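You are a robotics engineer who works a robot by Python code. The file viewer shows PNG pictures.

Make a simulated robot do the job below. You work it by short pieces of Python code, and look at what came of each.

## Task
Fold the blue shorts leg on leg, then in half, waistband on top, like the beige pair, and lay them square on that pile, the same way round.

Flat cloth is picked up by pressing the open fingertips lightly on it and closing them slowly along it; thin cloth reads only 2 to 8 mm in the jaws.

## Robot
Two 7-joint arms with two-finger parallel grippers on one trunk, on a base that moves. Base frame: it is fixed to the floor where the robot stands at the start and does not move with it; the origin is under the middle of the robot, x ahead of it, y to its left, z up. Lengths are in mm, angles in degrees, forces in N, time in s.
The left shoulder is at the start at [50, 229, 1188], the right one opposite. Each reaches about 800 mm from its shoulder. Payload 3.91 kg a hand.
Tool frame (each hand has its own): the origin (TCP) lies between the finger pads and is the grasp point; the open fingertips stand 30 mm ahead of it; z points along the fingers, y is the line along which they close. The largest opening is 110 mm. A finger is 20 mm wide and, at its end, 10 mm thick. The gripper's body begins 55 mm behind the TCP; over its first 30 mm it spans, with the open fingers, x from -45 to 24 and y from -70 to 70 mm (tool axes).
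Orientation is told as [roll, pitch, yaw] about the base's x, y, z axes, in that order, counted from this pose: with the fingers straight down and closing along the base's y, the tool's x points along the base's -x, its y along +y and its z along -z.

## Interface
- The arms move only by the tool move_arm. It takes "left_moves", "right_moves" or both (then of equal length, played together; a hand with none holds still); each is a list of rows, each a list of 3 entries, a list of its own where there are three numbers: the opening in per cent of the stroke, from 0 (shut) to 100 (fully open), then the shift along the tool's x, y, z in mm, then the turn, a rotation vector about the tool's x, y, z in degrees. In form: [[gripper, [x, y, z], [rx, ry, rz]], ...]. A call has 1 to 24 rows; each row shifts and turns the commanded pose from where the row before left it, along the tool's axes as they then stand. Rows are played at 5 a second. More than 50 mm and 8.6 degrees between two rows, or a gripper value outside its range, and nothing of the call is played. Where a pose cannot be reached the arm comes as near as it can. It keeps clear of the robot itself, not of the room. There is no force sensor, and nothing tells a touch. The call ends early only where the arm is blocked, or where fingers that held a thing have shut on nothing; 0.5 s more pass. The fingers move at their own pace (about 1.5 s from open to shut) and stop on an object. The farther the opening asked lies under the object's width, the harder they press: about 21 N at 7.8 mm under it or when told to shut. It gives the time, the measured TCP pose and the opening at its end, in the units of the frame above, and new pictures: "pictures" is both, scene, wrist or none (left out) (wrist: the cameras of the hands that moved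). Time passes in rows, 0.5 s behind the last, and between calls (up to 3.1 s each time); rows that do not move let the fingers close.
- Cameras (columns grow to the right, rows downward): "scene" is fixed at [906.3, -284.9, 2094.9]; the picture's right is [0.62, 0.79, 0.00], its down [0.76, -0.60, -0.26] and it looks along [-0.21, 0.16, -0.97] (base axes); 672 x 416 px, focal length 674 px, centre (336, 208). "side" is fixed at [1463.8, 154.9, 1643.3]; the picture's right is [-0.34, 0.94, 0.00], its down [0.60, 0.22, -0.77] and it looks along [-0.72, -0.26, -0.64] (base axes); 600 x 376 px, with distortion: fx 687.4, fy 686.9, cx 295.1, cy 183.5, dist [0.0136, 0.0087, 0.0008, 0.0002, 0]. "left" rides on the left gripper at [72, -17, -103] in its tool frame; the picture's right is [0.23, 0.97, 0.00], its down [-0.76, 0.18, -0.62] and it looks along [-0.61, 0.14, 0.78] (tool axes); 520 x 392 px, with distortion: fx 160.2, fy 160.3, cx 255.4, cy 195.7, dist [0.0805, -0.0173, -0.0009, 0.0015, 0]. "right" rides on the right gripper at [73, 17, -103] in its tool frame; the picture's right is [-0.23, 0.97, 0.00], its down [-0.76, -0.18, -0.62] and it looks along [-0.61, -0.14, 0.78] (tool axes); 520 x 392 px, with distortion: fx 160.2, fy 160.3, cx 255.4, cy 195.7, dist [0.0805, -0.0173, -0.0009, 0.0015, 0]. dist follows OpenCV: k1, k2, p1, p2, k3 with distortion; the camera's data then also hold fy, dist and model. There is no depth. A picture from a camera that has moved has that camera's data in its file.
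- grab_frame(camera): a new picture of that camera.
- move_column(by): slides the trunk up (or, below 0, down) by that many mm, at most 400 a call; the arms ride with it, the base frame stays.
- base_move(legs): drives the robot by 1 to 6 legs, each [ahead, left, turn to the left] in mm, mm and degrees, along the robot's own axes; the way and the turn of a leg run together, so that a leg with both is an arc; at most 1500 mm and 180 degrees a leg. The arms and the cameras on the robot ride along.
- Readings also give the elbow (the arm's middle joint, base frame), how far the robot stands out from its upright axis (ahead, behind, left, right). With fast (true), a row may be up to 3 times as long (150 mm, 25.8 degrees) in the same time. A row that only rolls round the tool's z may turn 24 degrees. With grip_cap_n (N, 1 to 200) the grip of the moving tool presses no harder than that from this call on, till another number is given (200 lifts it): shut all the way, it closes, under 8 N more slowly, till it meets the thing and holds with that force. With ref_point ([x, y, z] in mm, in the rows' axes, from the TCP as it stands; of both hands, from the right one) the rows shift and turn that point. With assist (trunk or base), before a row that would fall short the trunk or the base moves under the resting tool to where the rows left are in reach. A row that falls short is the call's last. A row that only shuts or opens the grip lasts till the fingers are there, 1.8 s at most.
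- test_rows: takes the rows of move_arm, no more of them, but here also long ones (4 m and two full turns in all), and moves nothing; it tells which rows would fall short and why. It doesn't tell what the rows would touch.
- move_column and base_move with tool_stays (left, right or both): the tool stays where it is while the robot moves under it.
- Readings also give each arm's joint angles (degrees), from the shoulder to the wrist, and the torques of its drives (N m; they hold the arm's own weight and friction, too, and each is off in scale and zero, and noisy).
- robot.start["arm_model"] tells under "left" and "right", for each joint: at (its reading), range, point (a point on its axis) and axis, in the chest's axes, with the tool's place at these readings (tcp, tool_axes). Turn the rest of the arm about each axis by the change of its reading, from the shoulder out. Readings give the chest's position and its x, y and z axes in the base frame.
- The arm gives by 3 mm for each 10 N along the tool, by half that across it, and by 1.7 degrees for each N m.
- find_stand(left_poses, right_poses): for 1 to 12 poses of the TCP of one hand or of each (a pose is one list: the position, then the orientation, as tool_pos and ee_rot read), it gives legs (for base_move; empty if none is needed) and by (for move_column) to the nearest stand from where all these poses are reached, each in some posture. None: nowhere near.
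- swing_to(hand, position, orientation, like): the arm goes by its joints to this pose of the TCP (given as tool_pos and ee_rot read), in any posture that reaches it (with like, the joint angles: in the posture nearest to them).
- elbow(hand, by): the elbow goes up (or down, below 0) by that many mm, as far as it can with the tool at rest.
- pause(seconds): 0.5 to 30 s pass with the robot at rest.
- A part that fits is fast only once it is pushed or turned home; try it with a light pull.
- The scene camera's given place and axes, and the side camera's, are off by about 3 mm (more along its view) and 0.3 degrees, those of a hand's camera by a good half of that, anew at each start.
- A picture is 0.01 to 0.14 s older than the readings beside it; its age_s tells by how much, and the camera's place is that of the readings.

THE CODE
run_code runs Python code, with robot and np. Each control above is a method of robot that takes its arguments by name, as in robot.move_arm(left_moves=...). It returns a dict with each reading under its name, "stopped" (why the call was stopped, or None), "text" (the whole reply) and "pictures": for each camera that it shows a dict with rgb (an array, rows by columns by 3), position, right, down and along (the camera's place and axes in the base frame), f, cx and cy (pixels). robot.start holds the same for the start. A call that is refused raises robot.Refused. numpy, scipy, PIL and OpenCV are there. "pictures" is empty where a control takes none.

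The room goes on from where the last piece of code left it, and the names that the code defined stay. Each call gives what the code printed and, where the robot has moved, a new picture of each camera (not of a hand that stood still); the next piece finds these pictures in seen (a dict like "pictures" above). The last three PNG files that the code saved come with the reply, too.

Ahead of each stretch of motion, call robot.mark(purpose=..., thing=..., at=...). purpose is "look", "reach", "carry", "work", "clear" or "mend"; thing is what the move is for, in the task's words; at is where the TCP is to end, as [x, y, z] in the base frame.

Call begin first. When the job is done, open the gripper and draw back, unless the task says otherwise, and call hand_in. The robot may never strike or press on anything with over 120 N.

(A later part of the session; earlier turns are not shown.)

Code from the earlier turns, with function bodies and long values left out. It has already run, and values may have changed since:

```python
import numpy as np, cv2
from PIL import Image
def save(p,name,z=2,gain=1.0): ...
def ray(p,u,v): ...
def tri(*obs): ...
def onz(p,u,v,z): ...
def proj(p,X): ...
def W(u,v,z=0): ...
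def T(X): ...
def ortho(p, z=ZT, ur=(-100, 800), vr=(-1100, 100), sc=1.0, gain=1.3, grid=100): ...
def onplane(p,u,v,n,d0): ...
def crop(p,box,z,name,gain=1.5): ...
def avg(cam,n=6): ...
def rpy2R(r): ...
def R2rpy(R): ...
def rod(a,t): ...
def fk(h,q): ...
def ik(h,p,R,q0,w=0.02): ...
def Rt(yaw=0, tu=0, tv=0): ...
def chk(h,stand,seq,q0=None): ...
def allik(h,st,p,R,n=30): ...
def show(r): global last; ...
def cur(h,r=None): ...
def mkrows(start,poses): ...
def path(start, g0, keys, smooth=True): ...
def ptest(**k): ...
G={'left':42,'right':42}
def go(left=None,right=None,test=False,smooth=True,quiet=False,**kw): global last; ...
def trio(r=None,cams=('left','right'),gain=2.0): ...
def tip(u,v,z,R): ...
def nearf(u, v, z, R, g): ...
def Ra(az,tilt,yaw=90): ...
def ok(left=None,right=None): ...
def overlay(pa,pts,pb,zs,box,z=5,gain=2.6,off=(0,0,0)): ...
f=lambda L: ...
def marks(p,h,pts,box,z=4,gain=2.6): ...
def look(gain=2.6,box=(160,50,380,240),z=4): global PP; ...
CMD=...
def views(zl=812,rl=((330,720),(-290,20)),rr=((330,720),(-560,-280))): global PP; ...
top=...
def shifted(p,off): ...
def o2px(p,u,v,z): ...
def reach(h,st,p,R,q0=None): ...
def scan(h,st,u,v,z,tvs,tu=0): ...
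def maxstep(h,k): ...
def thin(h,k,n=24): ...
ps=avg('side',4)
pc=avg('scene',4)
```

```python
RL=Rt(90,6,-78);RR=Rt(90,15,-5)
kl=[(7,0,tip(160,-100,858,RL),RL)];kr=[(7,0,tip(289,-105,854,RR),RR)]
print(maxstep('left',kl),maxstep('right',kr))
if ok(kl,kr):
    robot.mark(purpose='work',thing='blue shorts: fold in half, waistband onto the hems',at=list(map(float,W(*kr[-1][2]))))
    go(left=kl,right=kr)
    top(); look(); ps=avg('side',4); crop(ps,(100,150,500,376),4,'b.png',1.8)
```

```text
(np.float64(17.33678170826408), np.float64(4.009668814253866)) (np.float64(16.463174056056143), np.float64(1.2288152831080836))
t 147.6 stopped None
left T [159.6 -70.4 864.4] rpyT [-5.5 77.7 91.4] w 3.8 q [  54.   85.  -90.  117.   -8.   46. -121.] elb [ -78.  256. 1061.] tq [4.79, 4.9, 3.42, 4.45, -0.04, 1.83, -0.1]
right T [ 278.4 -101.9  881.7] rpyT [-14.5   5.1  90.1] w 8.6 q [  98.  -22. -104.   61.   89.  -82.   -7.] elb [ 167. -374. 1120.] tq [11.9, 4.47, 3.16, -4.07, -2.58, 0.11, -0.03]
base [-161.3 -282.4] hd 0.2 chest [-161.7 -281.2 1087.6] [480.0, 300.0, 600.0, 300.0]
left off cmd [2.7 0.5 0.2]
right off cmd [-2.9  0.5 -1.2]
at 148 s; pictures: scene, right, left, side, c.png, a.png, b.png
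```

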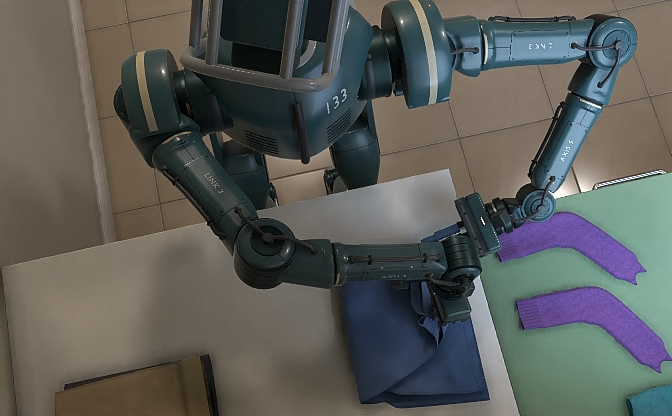

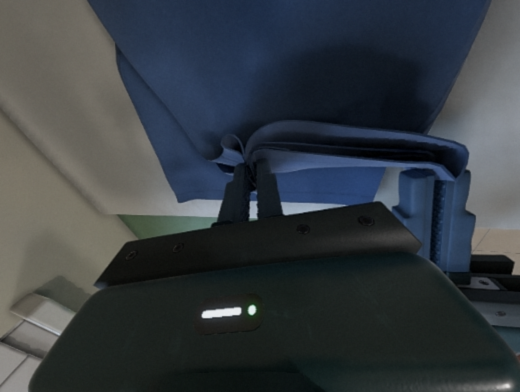

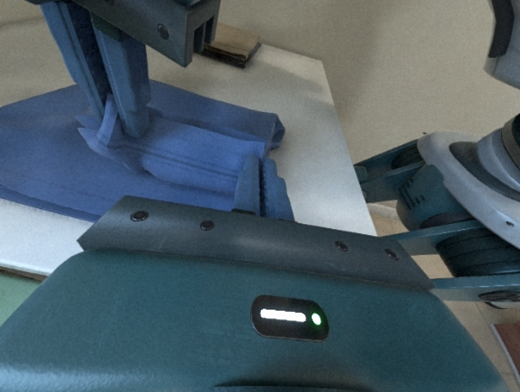

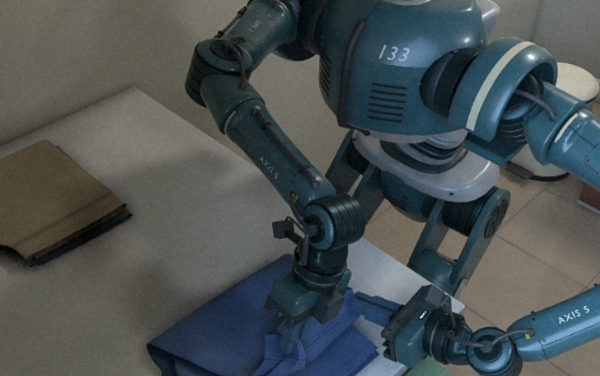

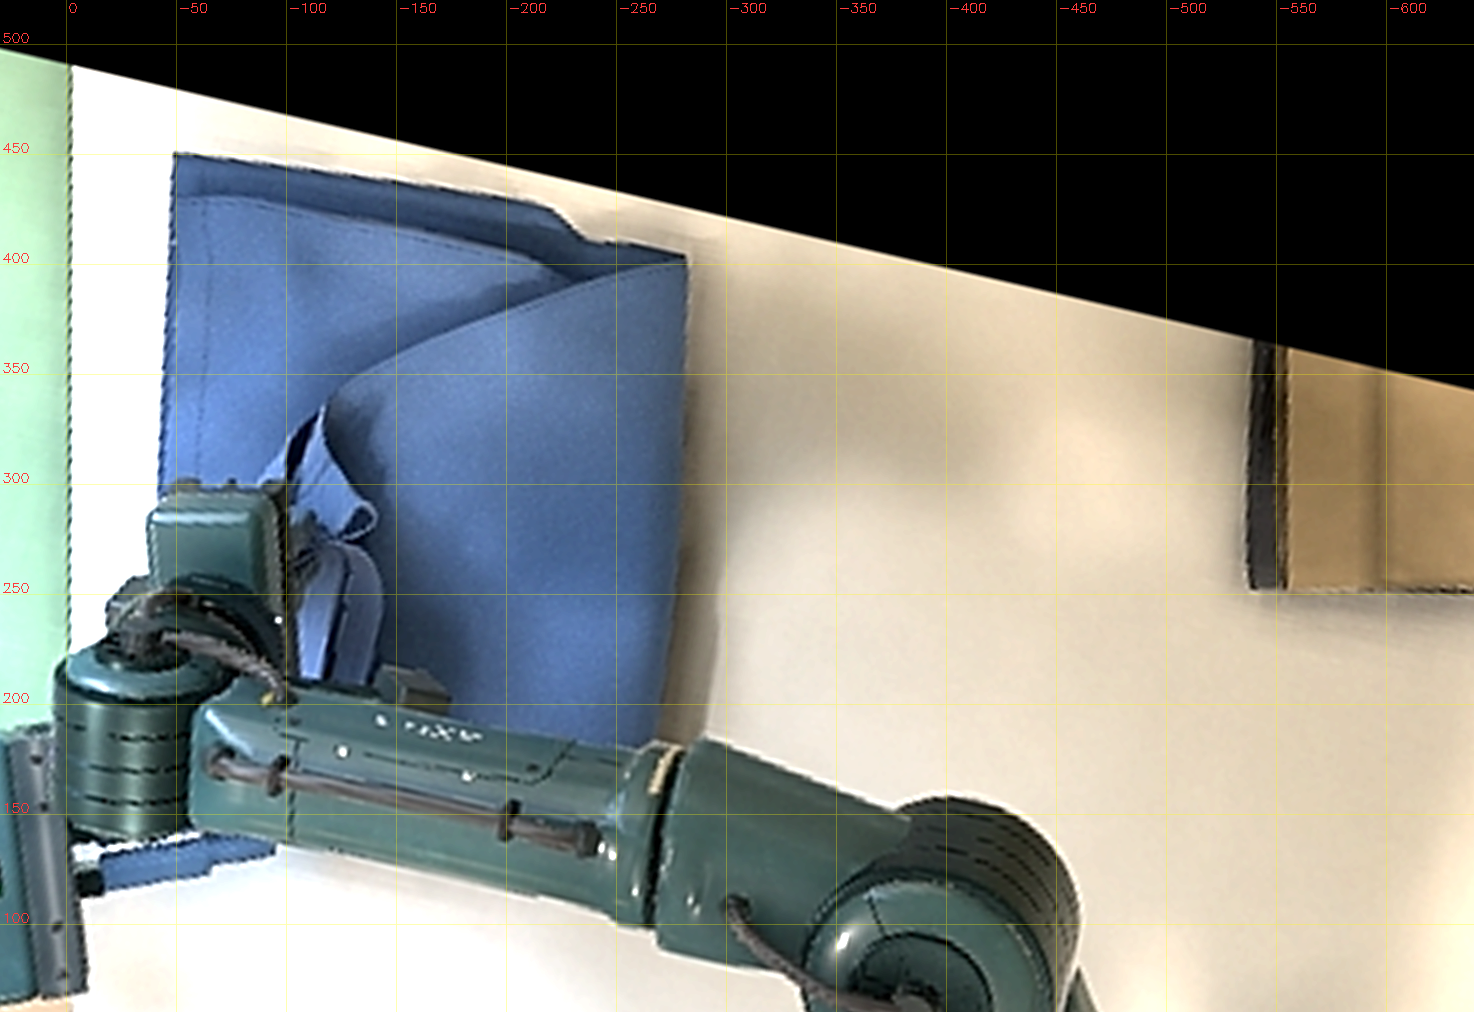

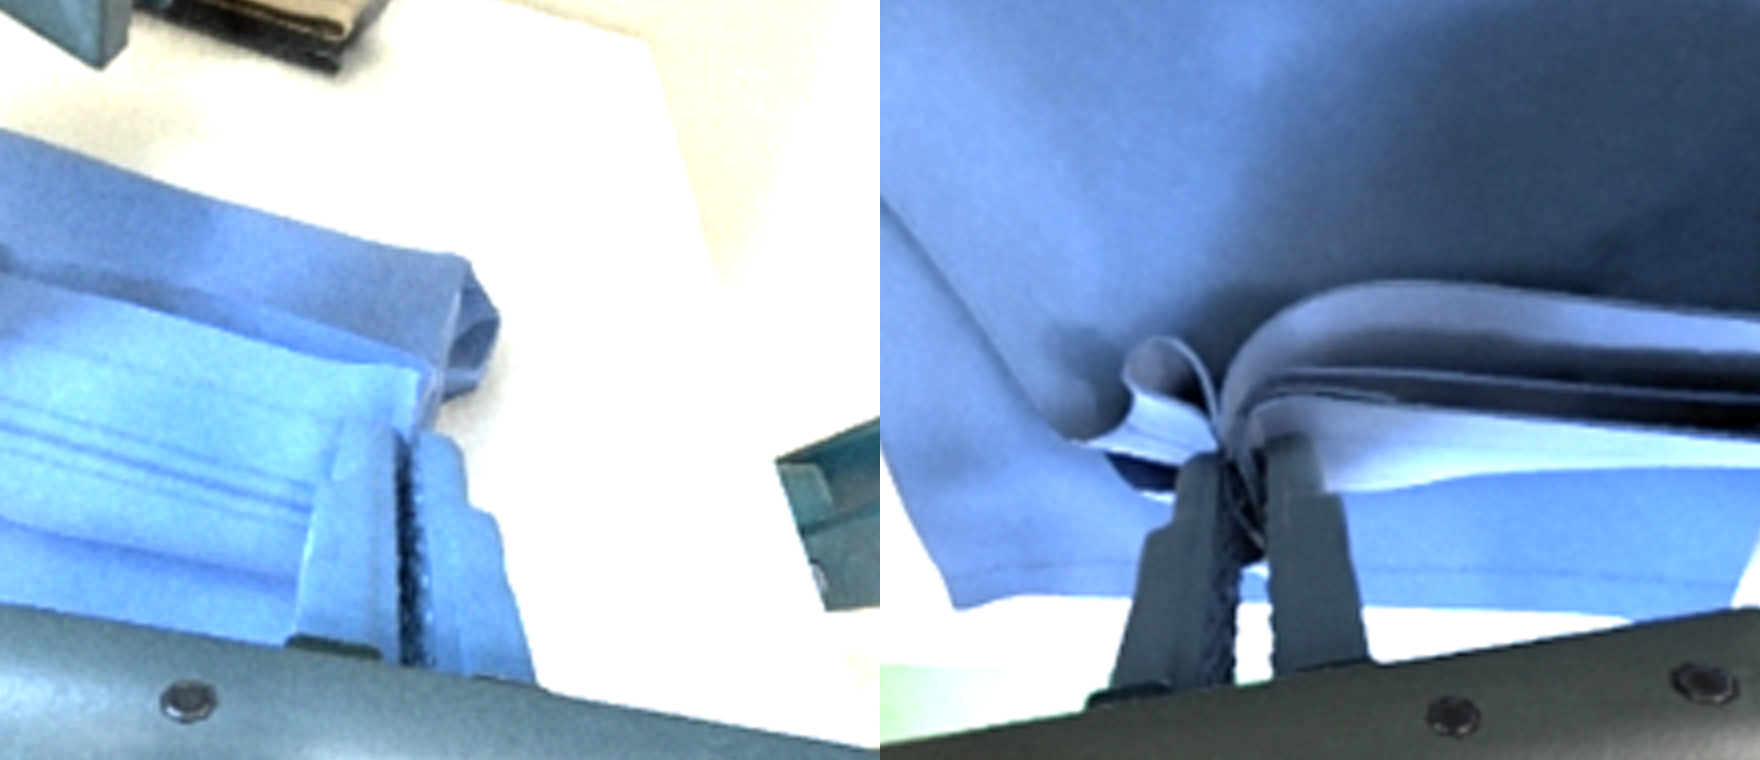

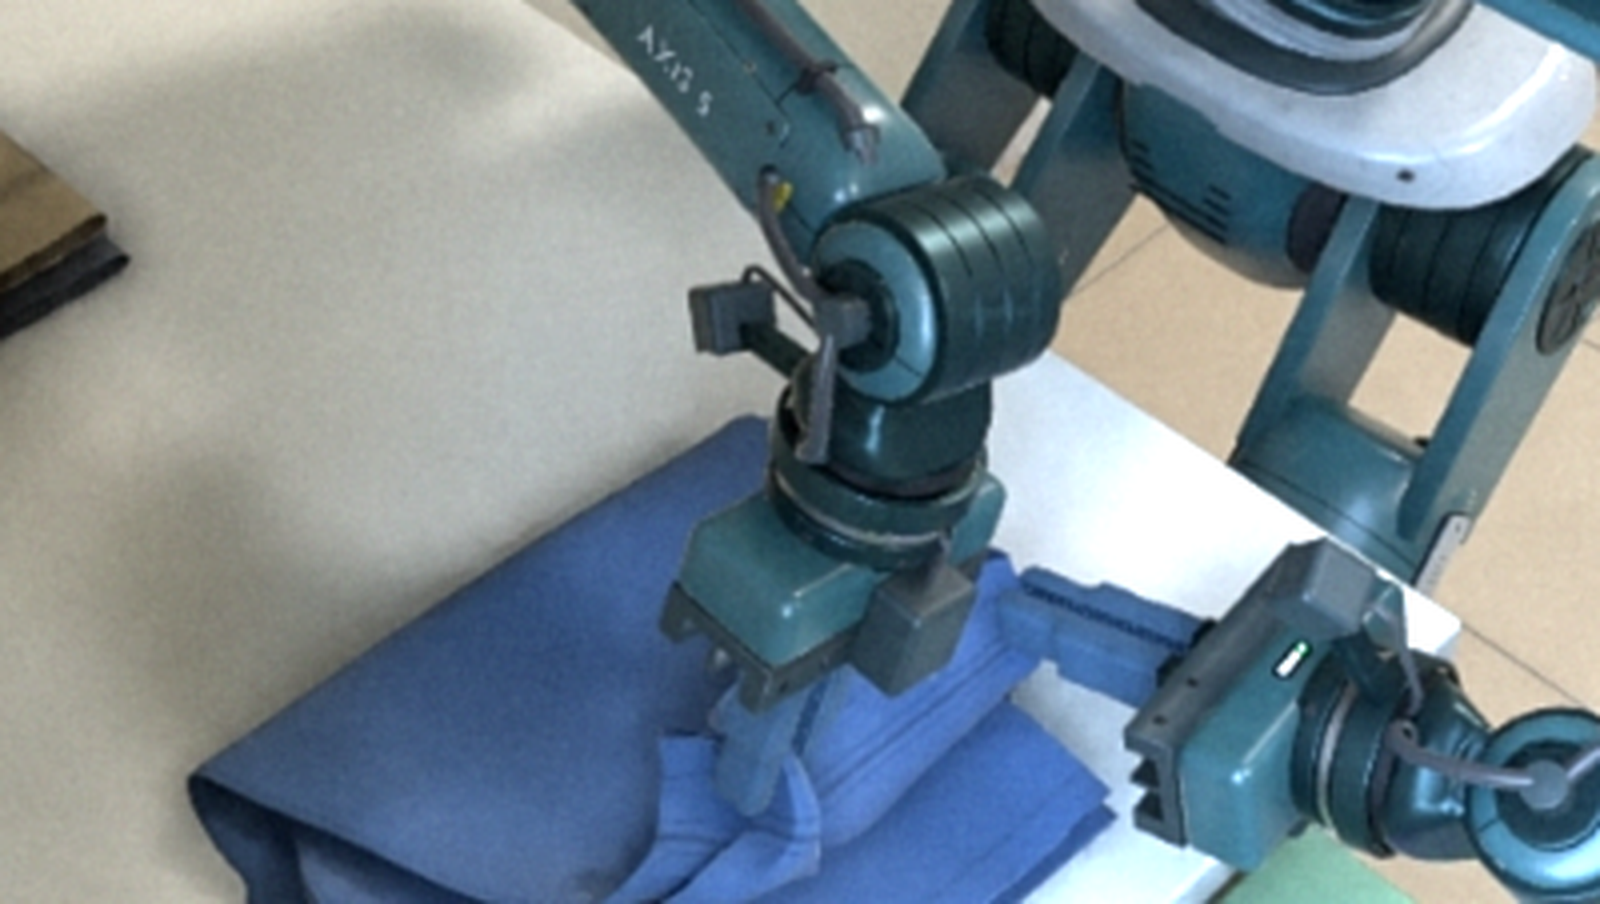

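```python
RR=CMD['right'][1];RR2=Rt(90,12,0)
kr=[(3,42,tip(294,-102,856,RR),RR),(4,42,tip(296,-112,925,RR2),RR2)]
print(maxstep('right',kr))
if ok(None,kr):
    robot.mark(purpose='clear',thing='blue shorts: far waist corner',at=list(map(float,W(*kr[-1][2]))))
    go(right=kr)
    top(); look(box=(110,20,410,260),z=3); ps=avg('side',4); crop(ps,(100,150,500,376),4,'b.png',1.8)
```

```text
(np.float64(26.261618381204155), np.float64(1.4582249483533054))
t 149.4 stopped None
left T [157.5 -70.6 864.6] rpyT [-4.8 77.9 91.4] w 3.8 q [  54.   85.  -90.  117.   -9.   46. -121.] elb [ -77.  256. 1061.] tq [6.15, 4.45, 5.15, 2.69, 0.56, 0.49, -0.13]
right T [ 289.7 -112.2  953.5] rpyT [-12.    0.   90.1] w 46.7 q [103. -16. -97.  64.  94. -84. -10.] elb [ 174. -403. 1153.] tq [10.99, 1.69, 4.97, -1.81, -0.46, 0.13, 0.02]
base [-161.3 -282.4] hd 0.2 chest [-161.7 -280.5 1088.4] [500.0, 300.0, 600.0, 300.0]
right off cmd [-0.1 -0.2 -0.8]
at 149 s; pictures: scene, right, side, c.png, a.png, b.png
```

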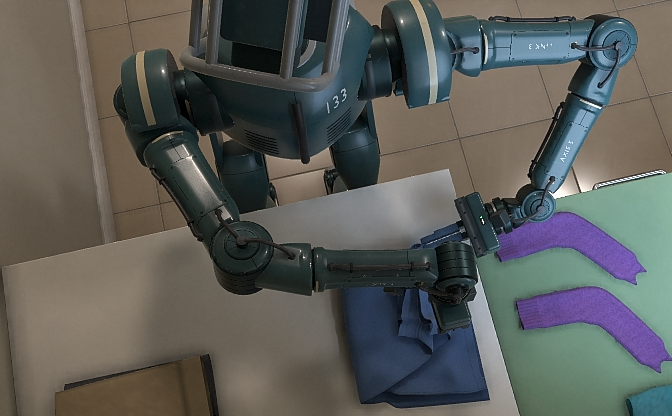

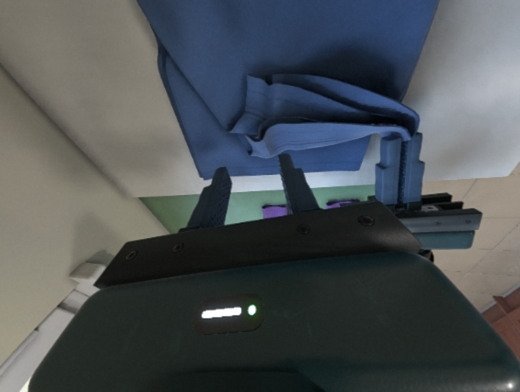

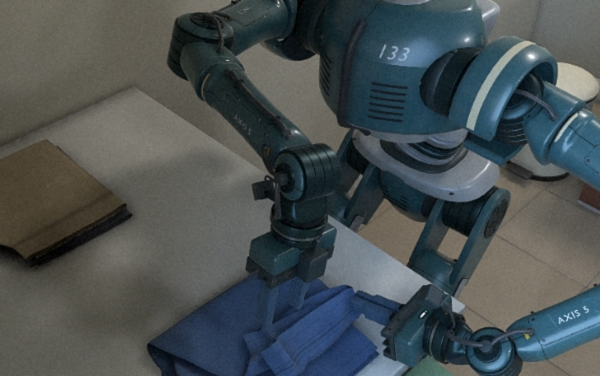

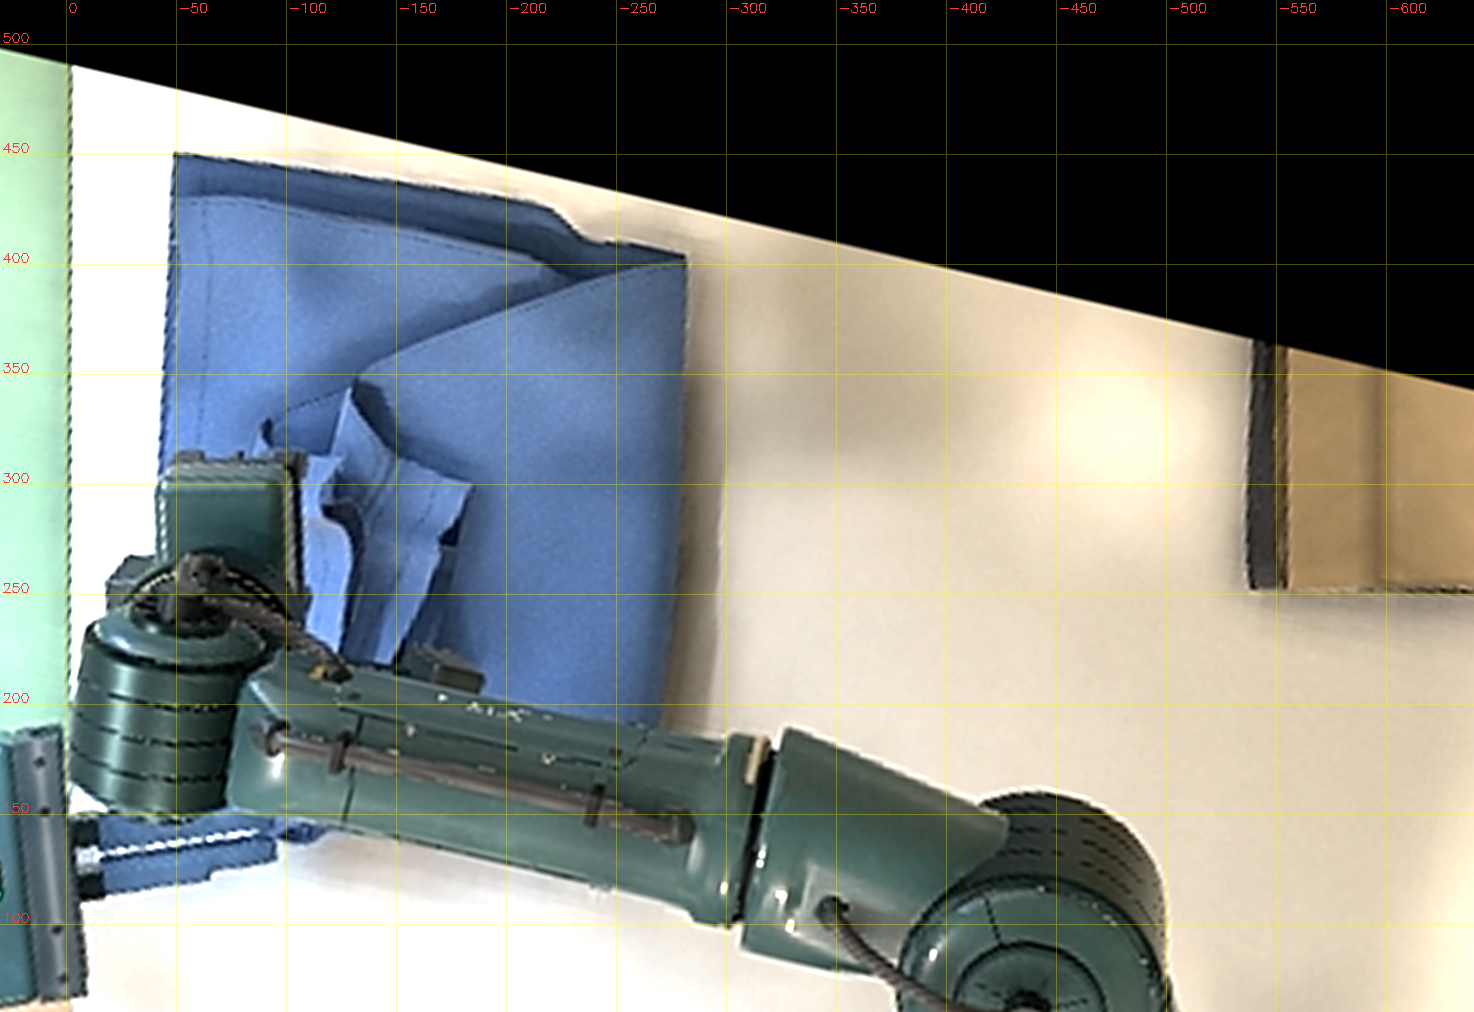

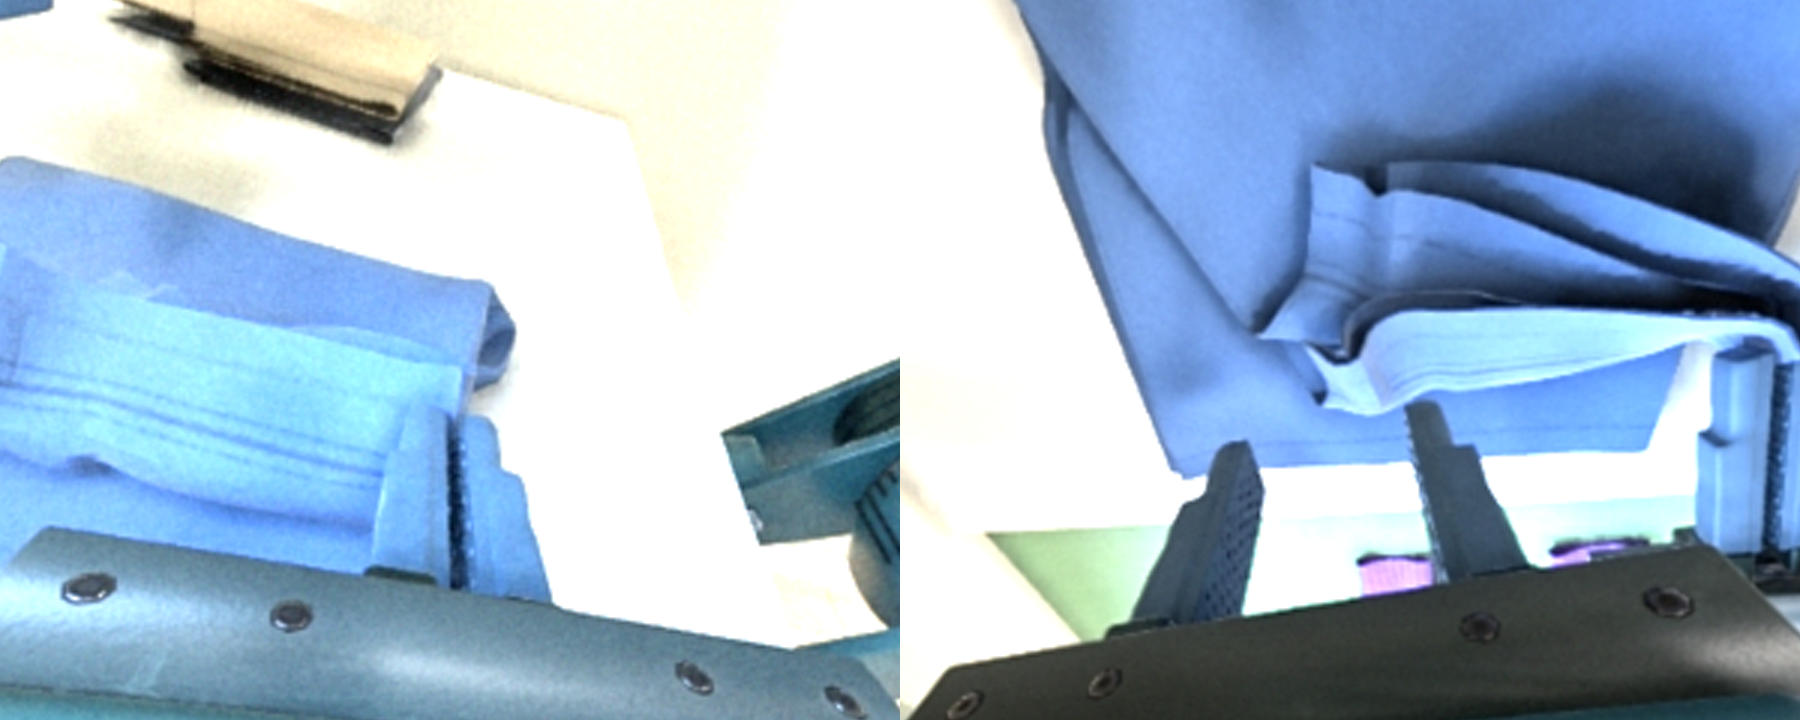

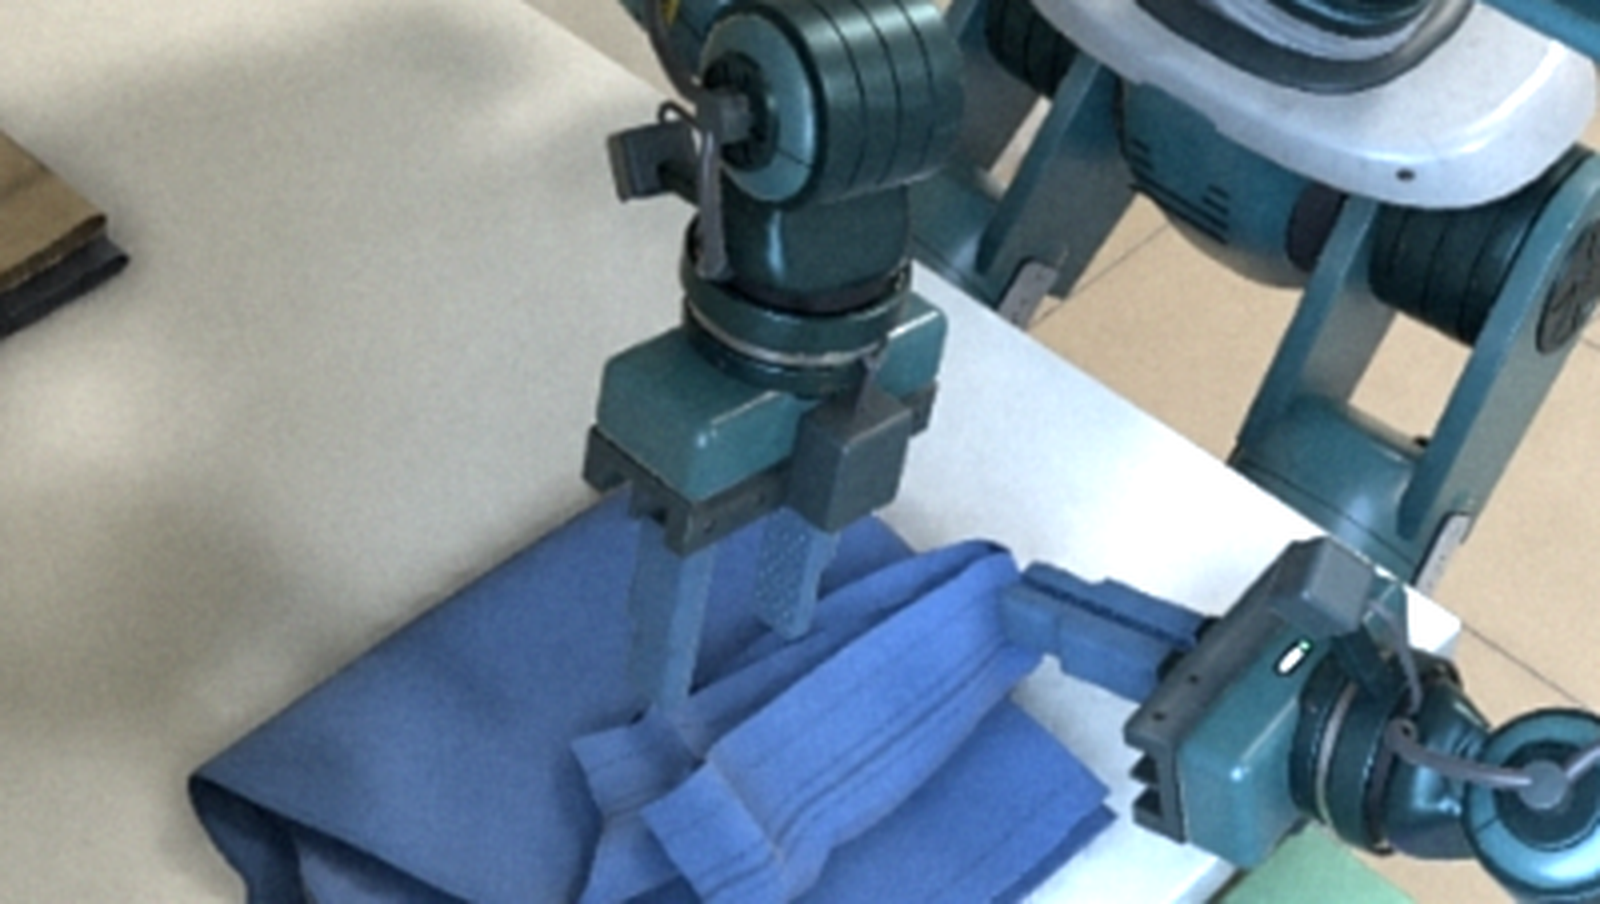

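```python
pc=avg('scene',4)
crop(pc,(370,260,470,370),10,'c.png',2.6)
crop(PP['right'],(200,50,440,200),6,'a.png',2.6)
crop(ps,(200,270,380,376),8,'b.png',2.4)
```

```text
at 149 s; pictures: c.png, a.png, b.png
```

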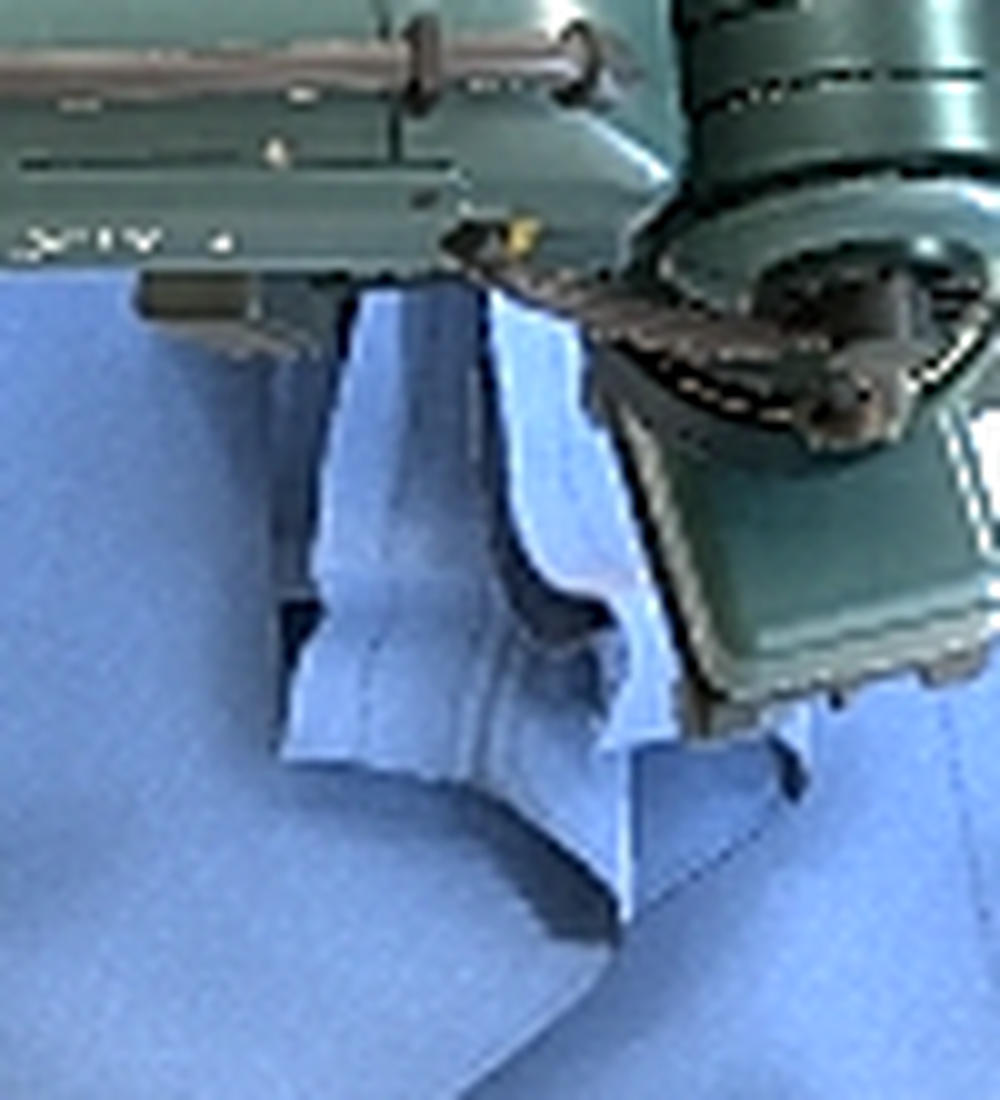

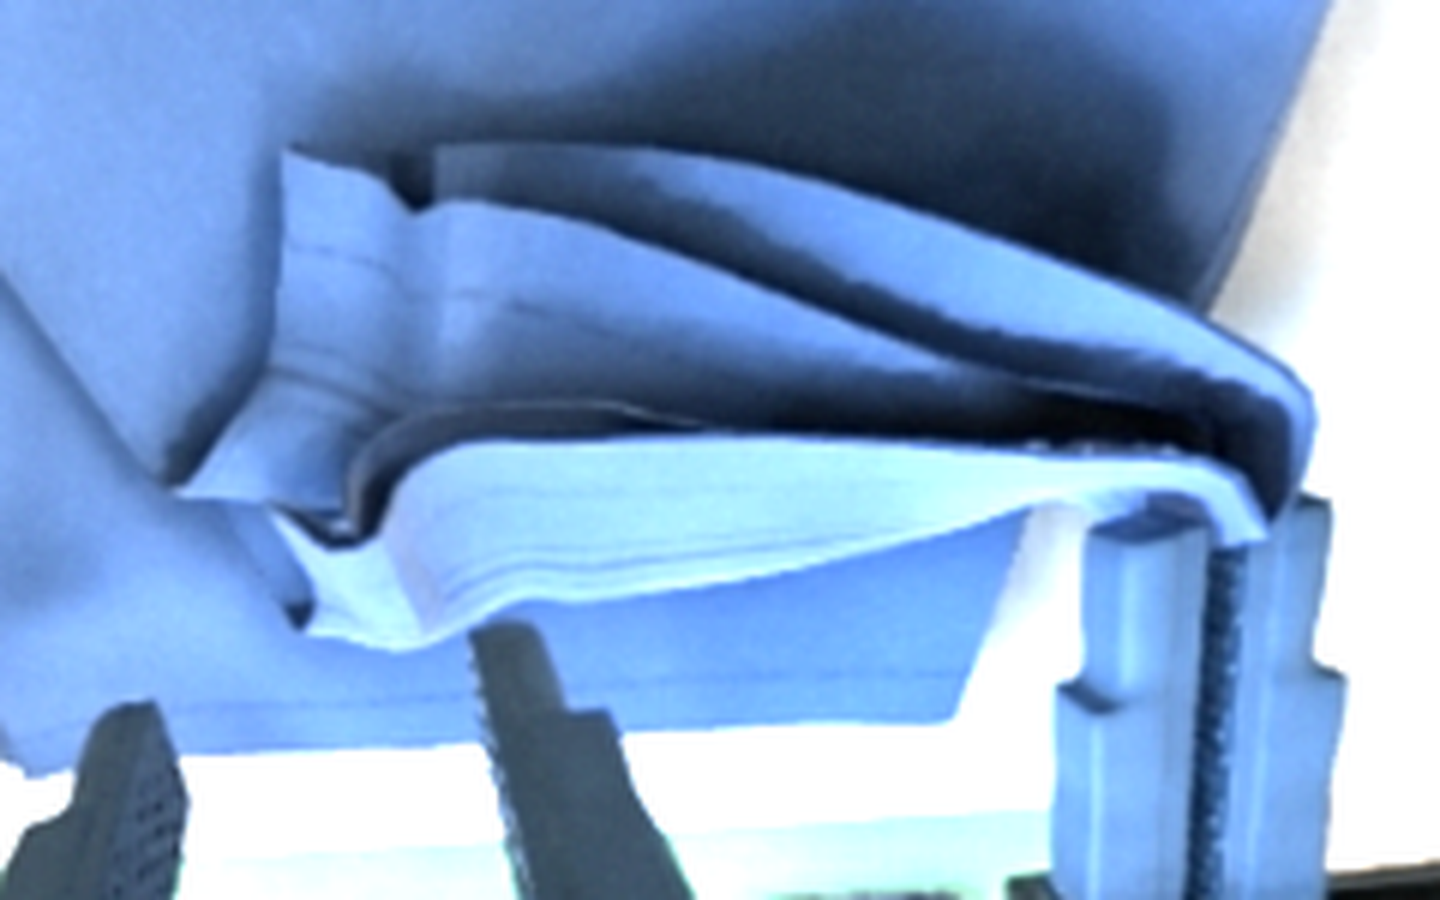

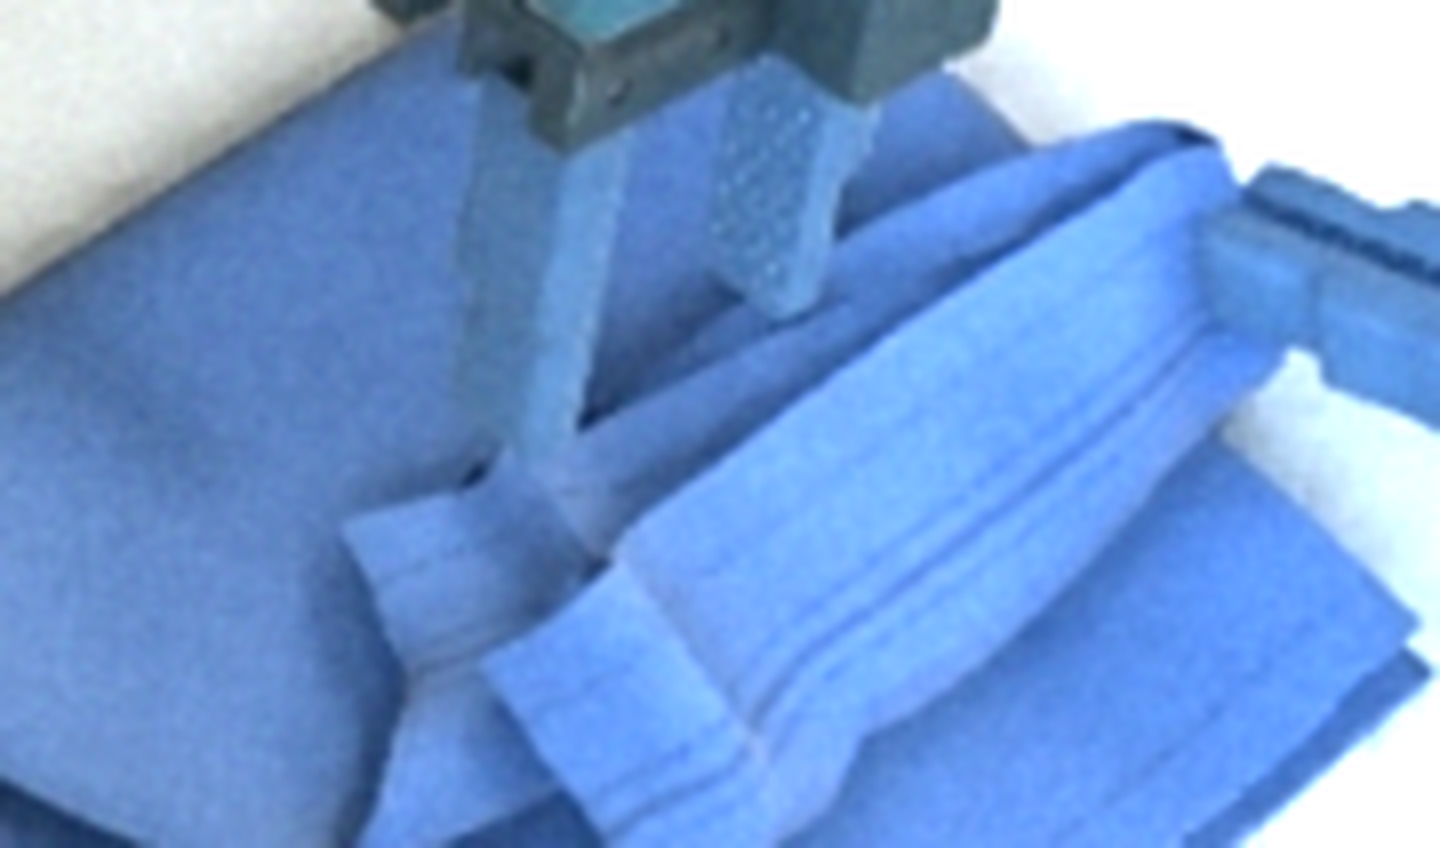

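```python
pr=PP['right']; pcs=shifted(pc,(12,9,5)); pss=ps
def S(x,y): return (370+x/10-.5,260+y/10-.5)
def Rr(x,y): return (200+x/6-.5,50+y/6-.5)
def Sd(x,y): return (200+x/8-.5,270+y/8-.5)
for n,s,r,d in [('inner corner',(283,757),(286,148),(342,527)),('outer corner',(597,750),(274,510),(482,660)),('C inner',(628,920),(172,492),None),('C outer',(800,795),(300,632),None),('seam corner of lowest layer',(277,602),(434,146),None)]:
    X,e=tri((pcs,*S(*s)),(pr,*Rr(*r))); print(n,'scene+right',T(X),e)
    if d:
        X,e=tri((pc,*S(*s)),(pss,*Sd(*d))); print('   scene+side',T(X),e)
        X,e=tri((pr,*Rr(*r)),(pss,*Sd(*d))); print('   right+side',T(X),e)
# lowest layer edge points from right cam at heights
for x,y in [(434,146),(600,146),(800,175),(1000,235),(1200,310)]:
    print([T(onz(pr,*Rr(x,y),z))[:2].round(0) for z in (825,840,855,870)])
```

```text
inner corner scene+right [ 312.5 -176.3  820.1] [0.5, 0.5]
   scene+side [ 301.6 -186.1  822.8] [0.7, 0.7]
   right+side [ 308.3 -177.7  836.5] [0.5, 0.5]
outer corner scene+right [ 325.2 -120.7  845.1] [1.5, 1.5]
   scene+side [ 314.7 -132.6  847.4] [0.7, 0.7]
   right+side [ 320.4 -124.9  860. ] [1.3, 1.3]
C inner scene+right [ 356.1 -121.3  825.3] [0.3, 0.3]
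C outer scene+right [339.1 -79.7 814.5] [3.4, 3.4]
seam corner of lowest layer scene+right [ 284.3 -170.3  820. ] [0.5, 0.5]
[array([ 284., -171.]), array([ 281., -172.]), array([ 279., -173.]), array([ 277., -174.])]
[array([ 254., -164.]), array([ 254., -166.]), array([ 254., -167.]), array([ 254., -168.])]
[array([ 221., -152.]), array([ 223., -154.]), array([ 225., -157.]), array([ 227., -159.])]
[array([ 189., -136.]), array([ 193., -139.]), array([ 197., -142.]), array([ 201., -145.])]
[array([ 157., -117.]), array([ 163., -121.]), array([ 169., -126.]), array([ 176., -130.])]
at 149 s; pictures: none, as the robot has not moved
```

```python
RR=Rt(90,6,15)
kr=[(3,50,tip(268,-190,890,RR),RR),(3,50,tip(258,-203,826,RR),RR),(4,50,tip(258,-135,828,RR),RR)]
print(maxstep('right',kr))
if ok(None,kr):
    robot.mark(purpose='mend',thing='blue shorts: turned-back waistband',at=list(map(float,W(*kr[-1][2]))))
    go(right=kr)
    top(); look(box=(110,20,410,260),z=3); ps=avg('side',4); crop(ps,(100,150,500,376),4,'b.png',1.8)
```

```text
(np.float64(40.95551367032283), np.float64(5.383557466954356))
t 151.8 stopped None
left T [157.6 -70.8 864.8] rpyT [-4.8 77.9 91.3] w 3.8 q [  54.   85.  -90.  117.   -9.   46. -121.] elb [ -77.  256. 1061.] tq [5.63, 4.08, 5.05, 2.59, 0.59, 0.55, -0.13]
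right T [ 254.5 -143.7  855.1] rpyT [ -5.9 -14.8  89.8] w 54.5 q [  91.   -0. -100.   86.   86.  -65.   -0.] elb [ 199. -486. 1089.] tq [11.93, -0.2, 6.04, -0.3, -0.27, 0.39, 0.02]
base [-161.3 -282.4] hd 0.2 chest [-161.7 -280.9 1088.4] [470.0, 300.0, 600.0, 300.0]
right off cmd [-0.4 -1.  -1.7]
at 152 s; pictures: scene, right, side, c.png, a.png, b.png
```

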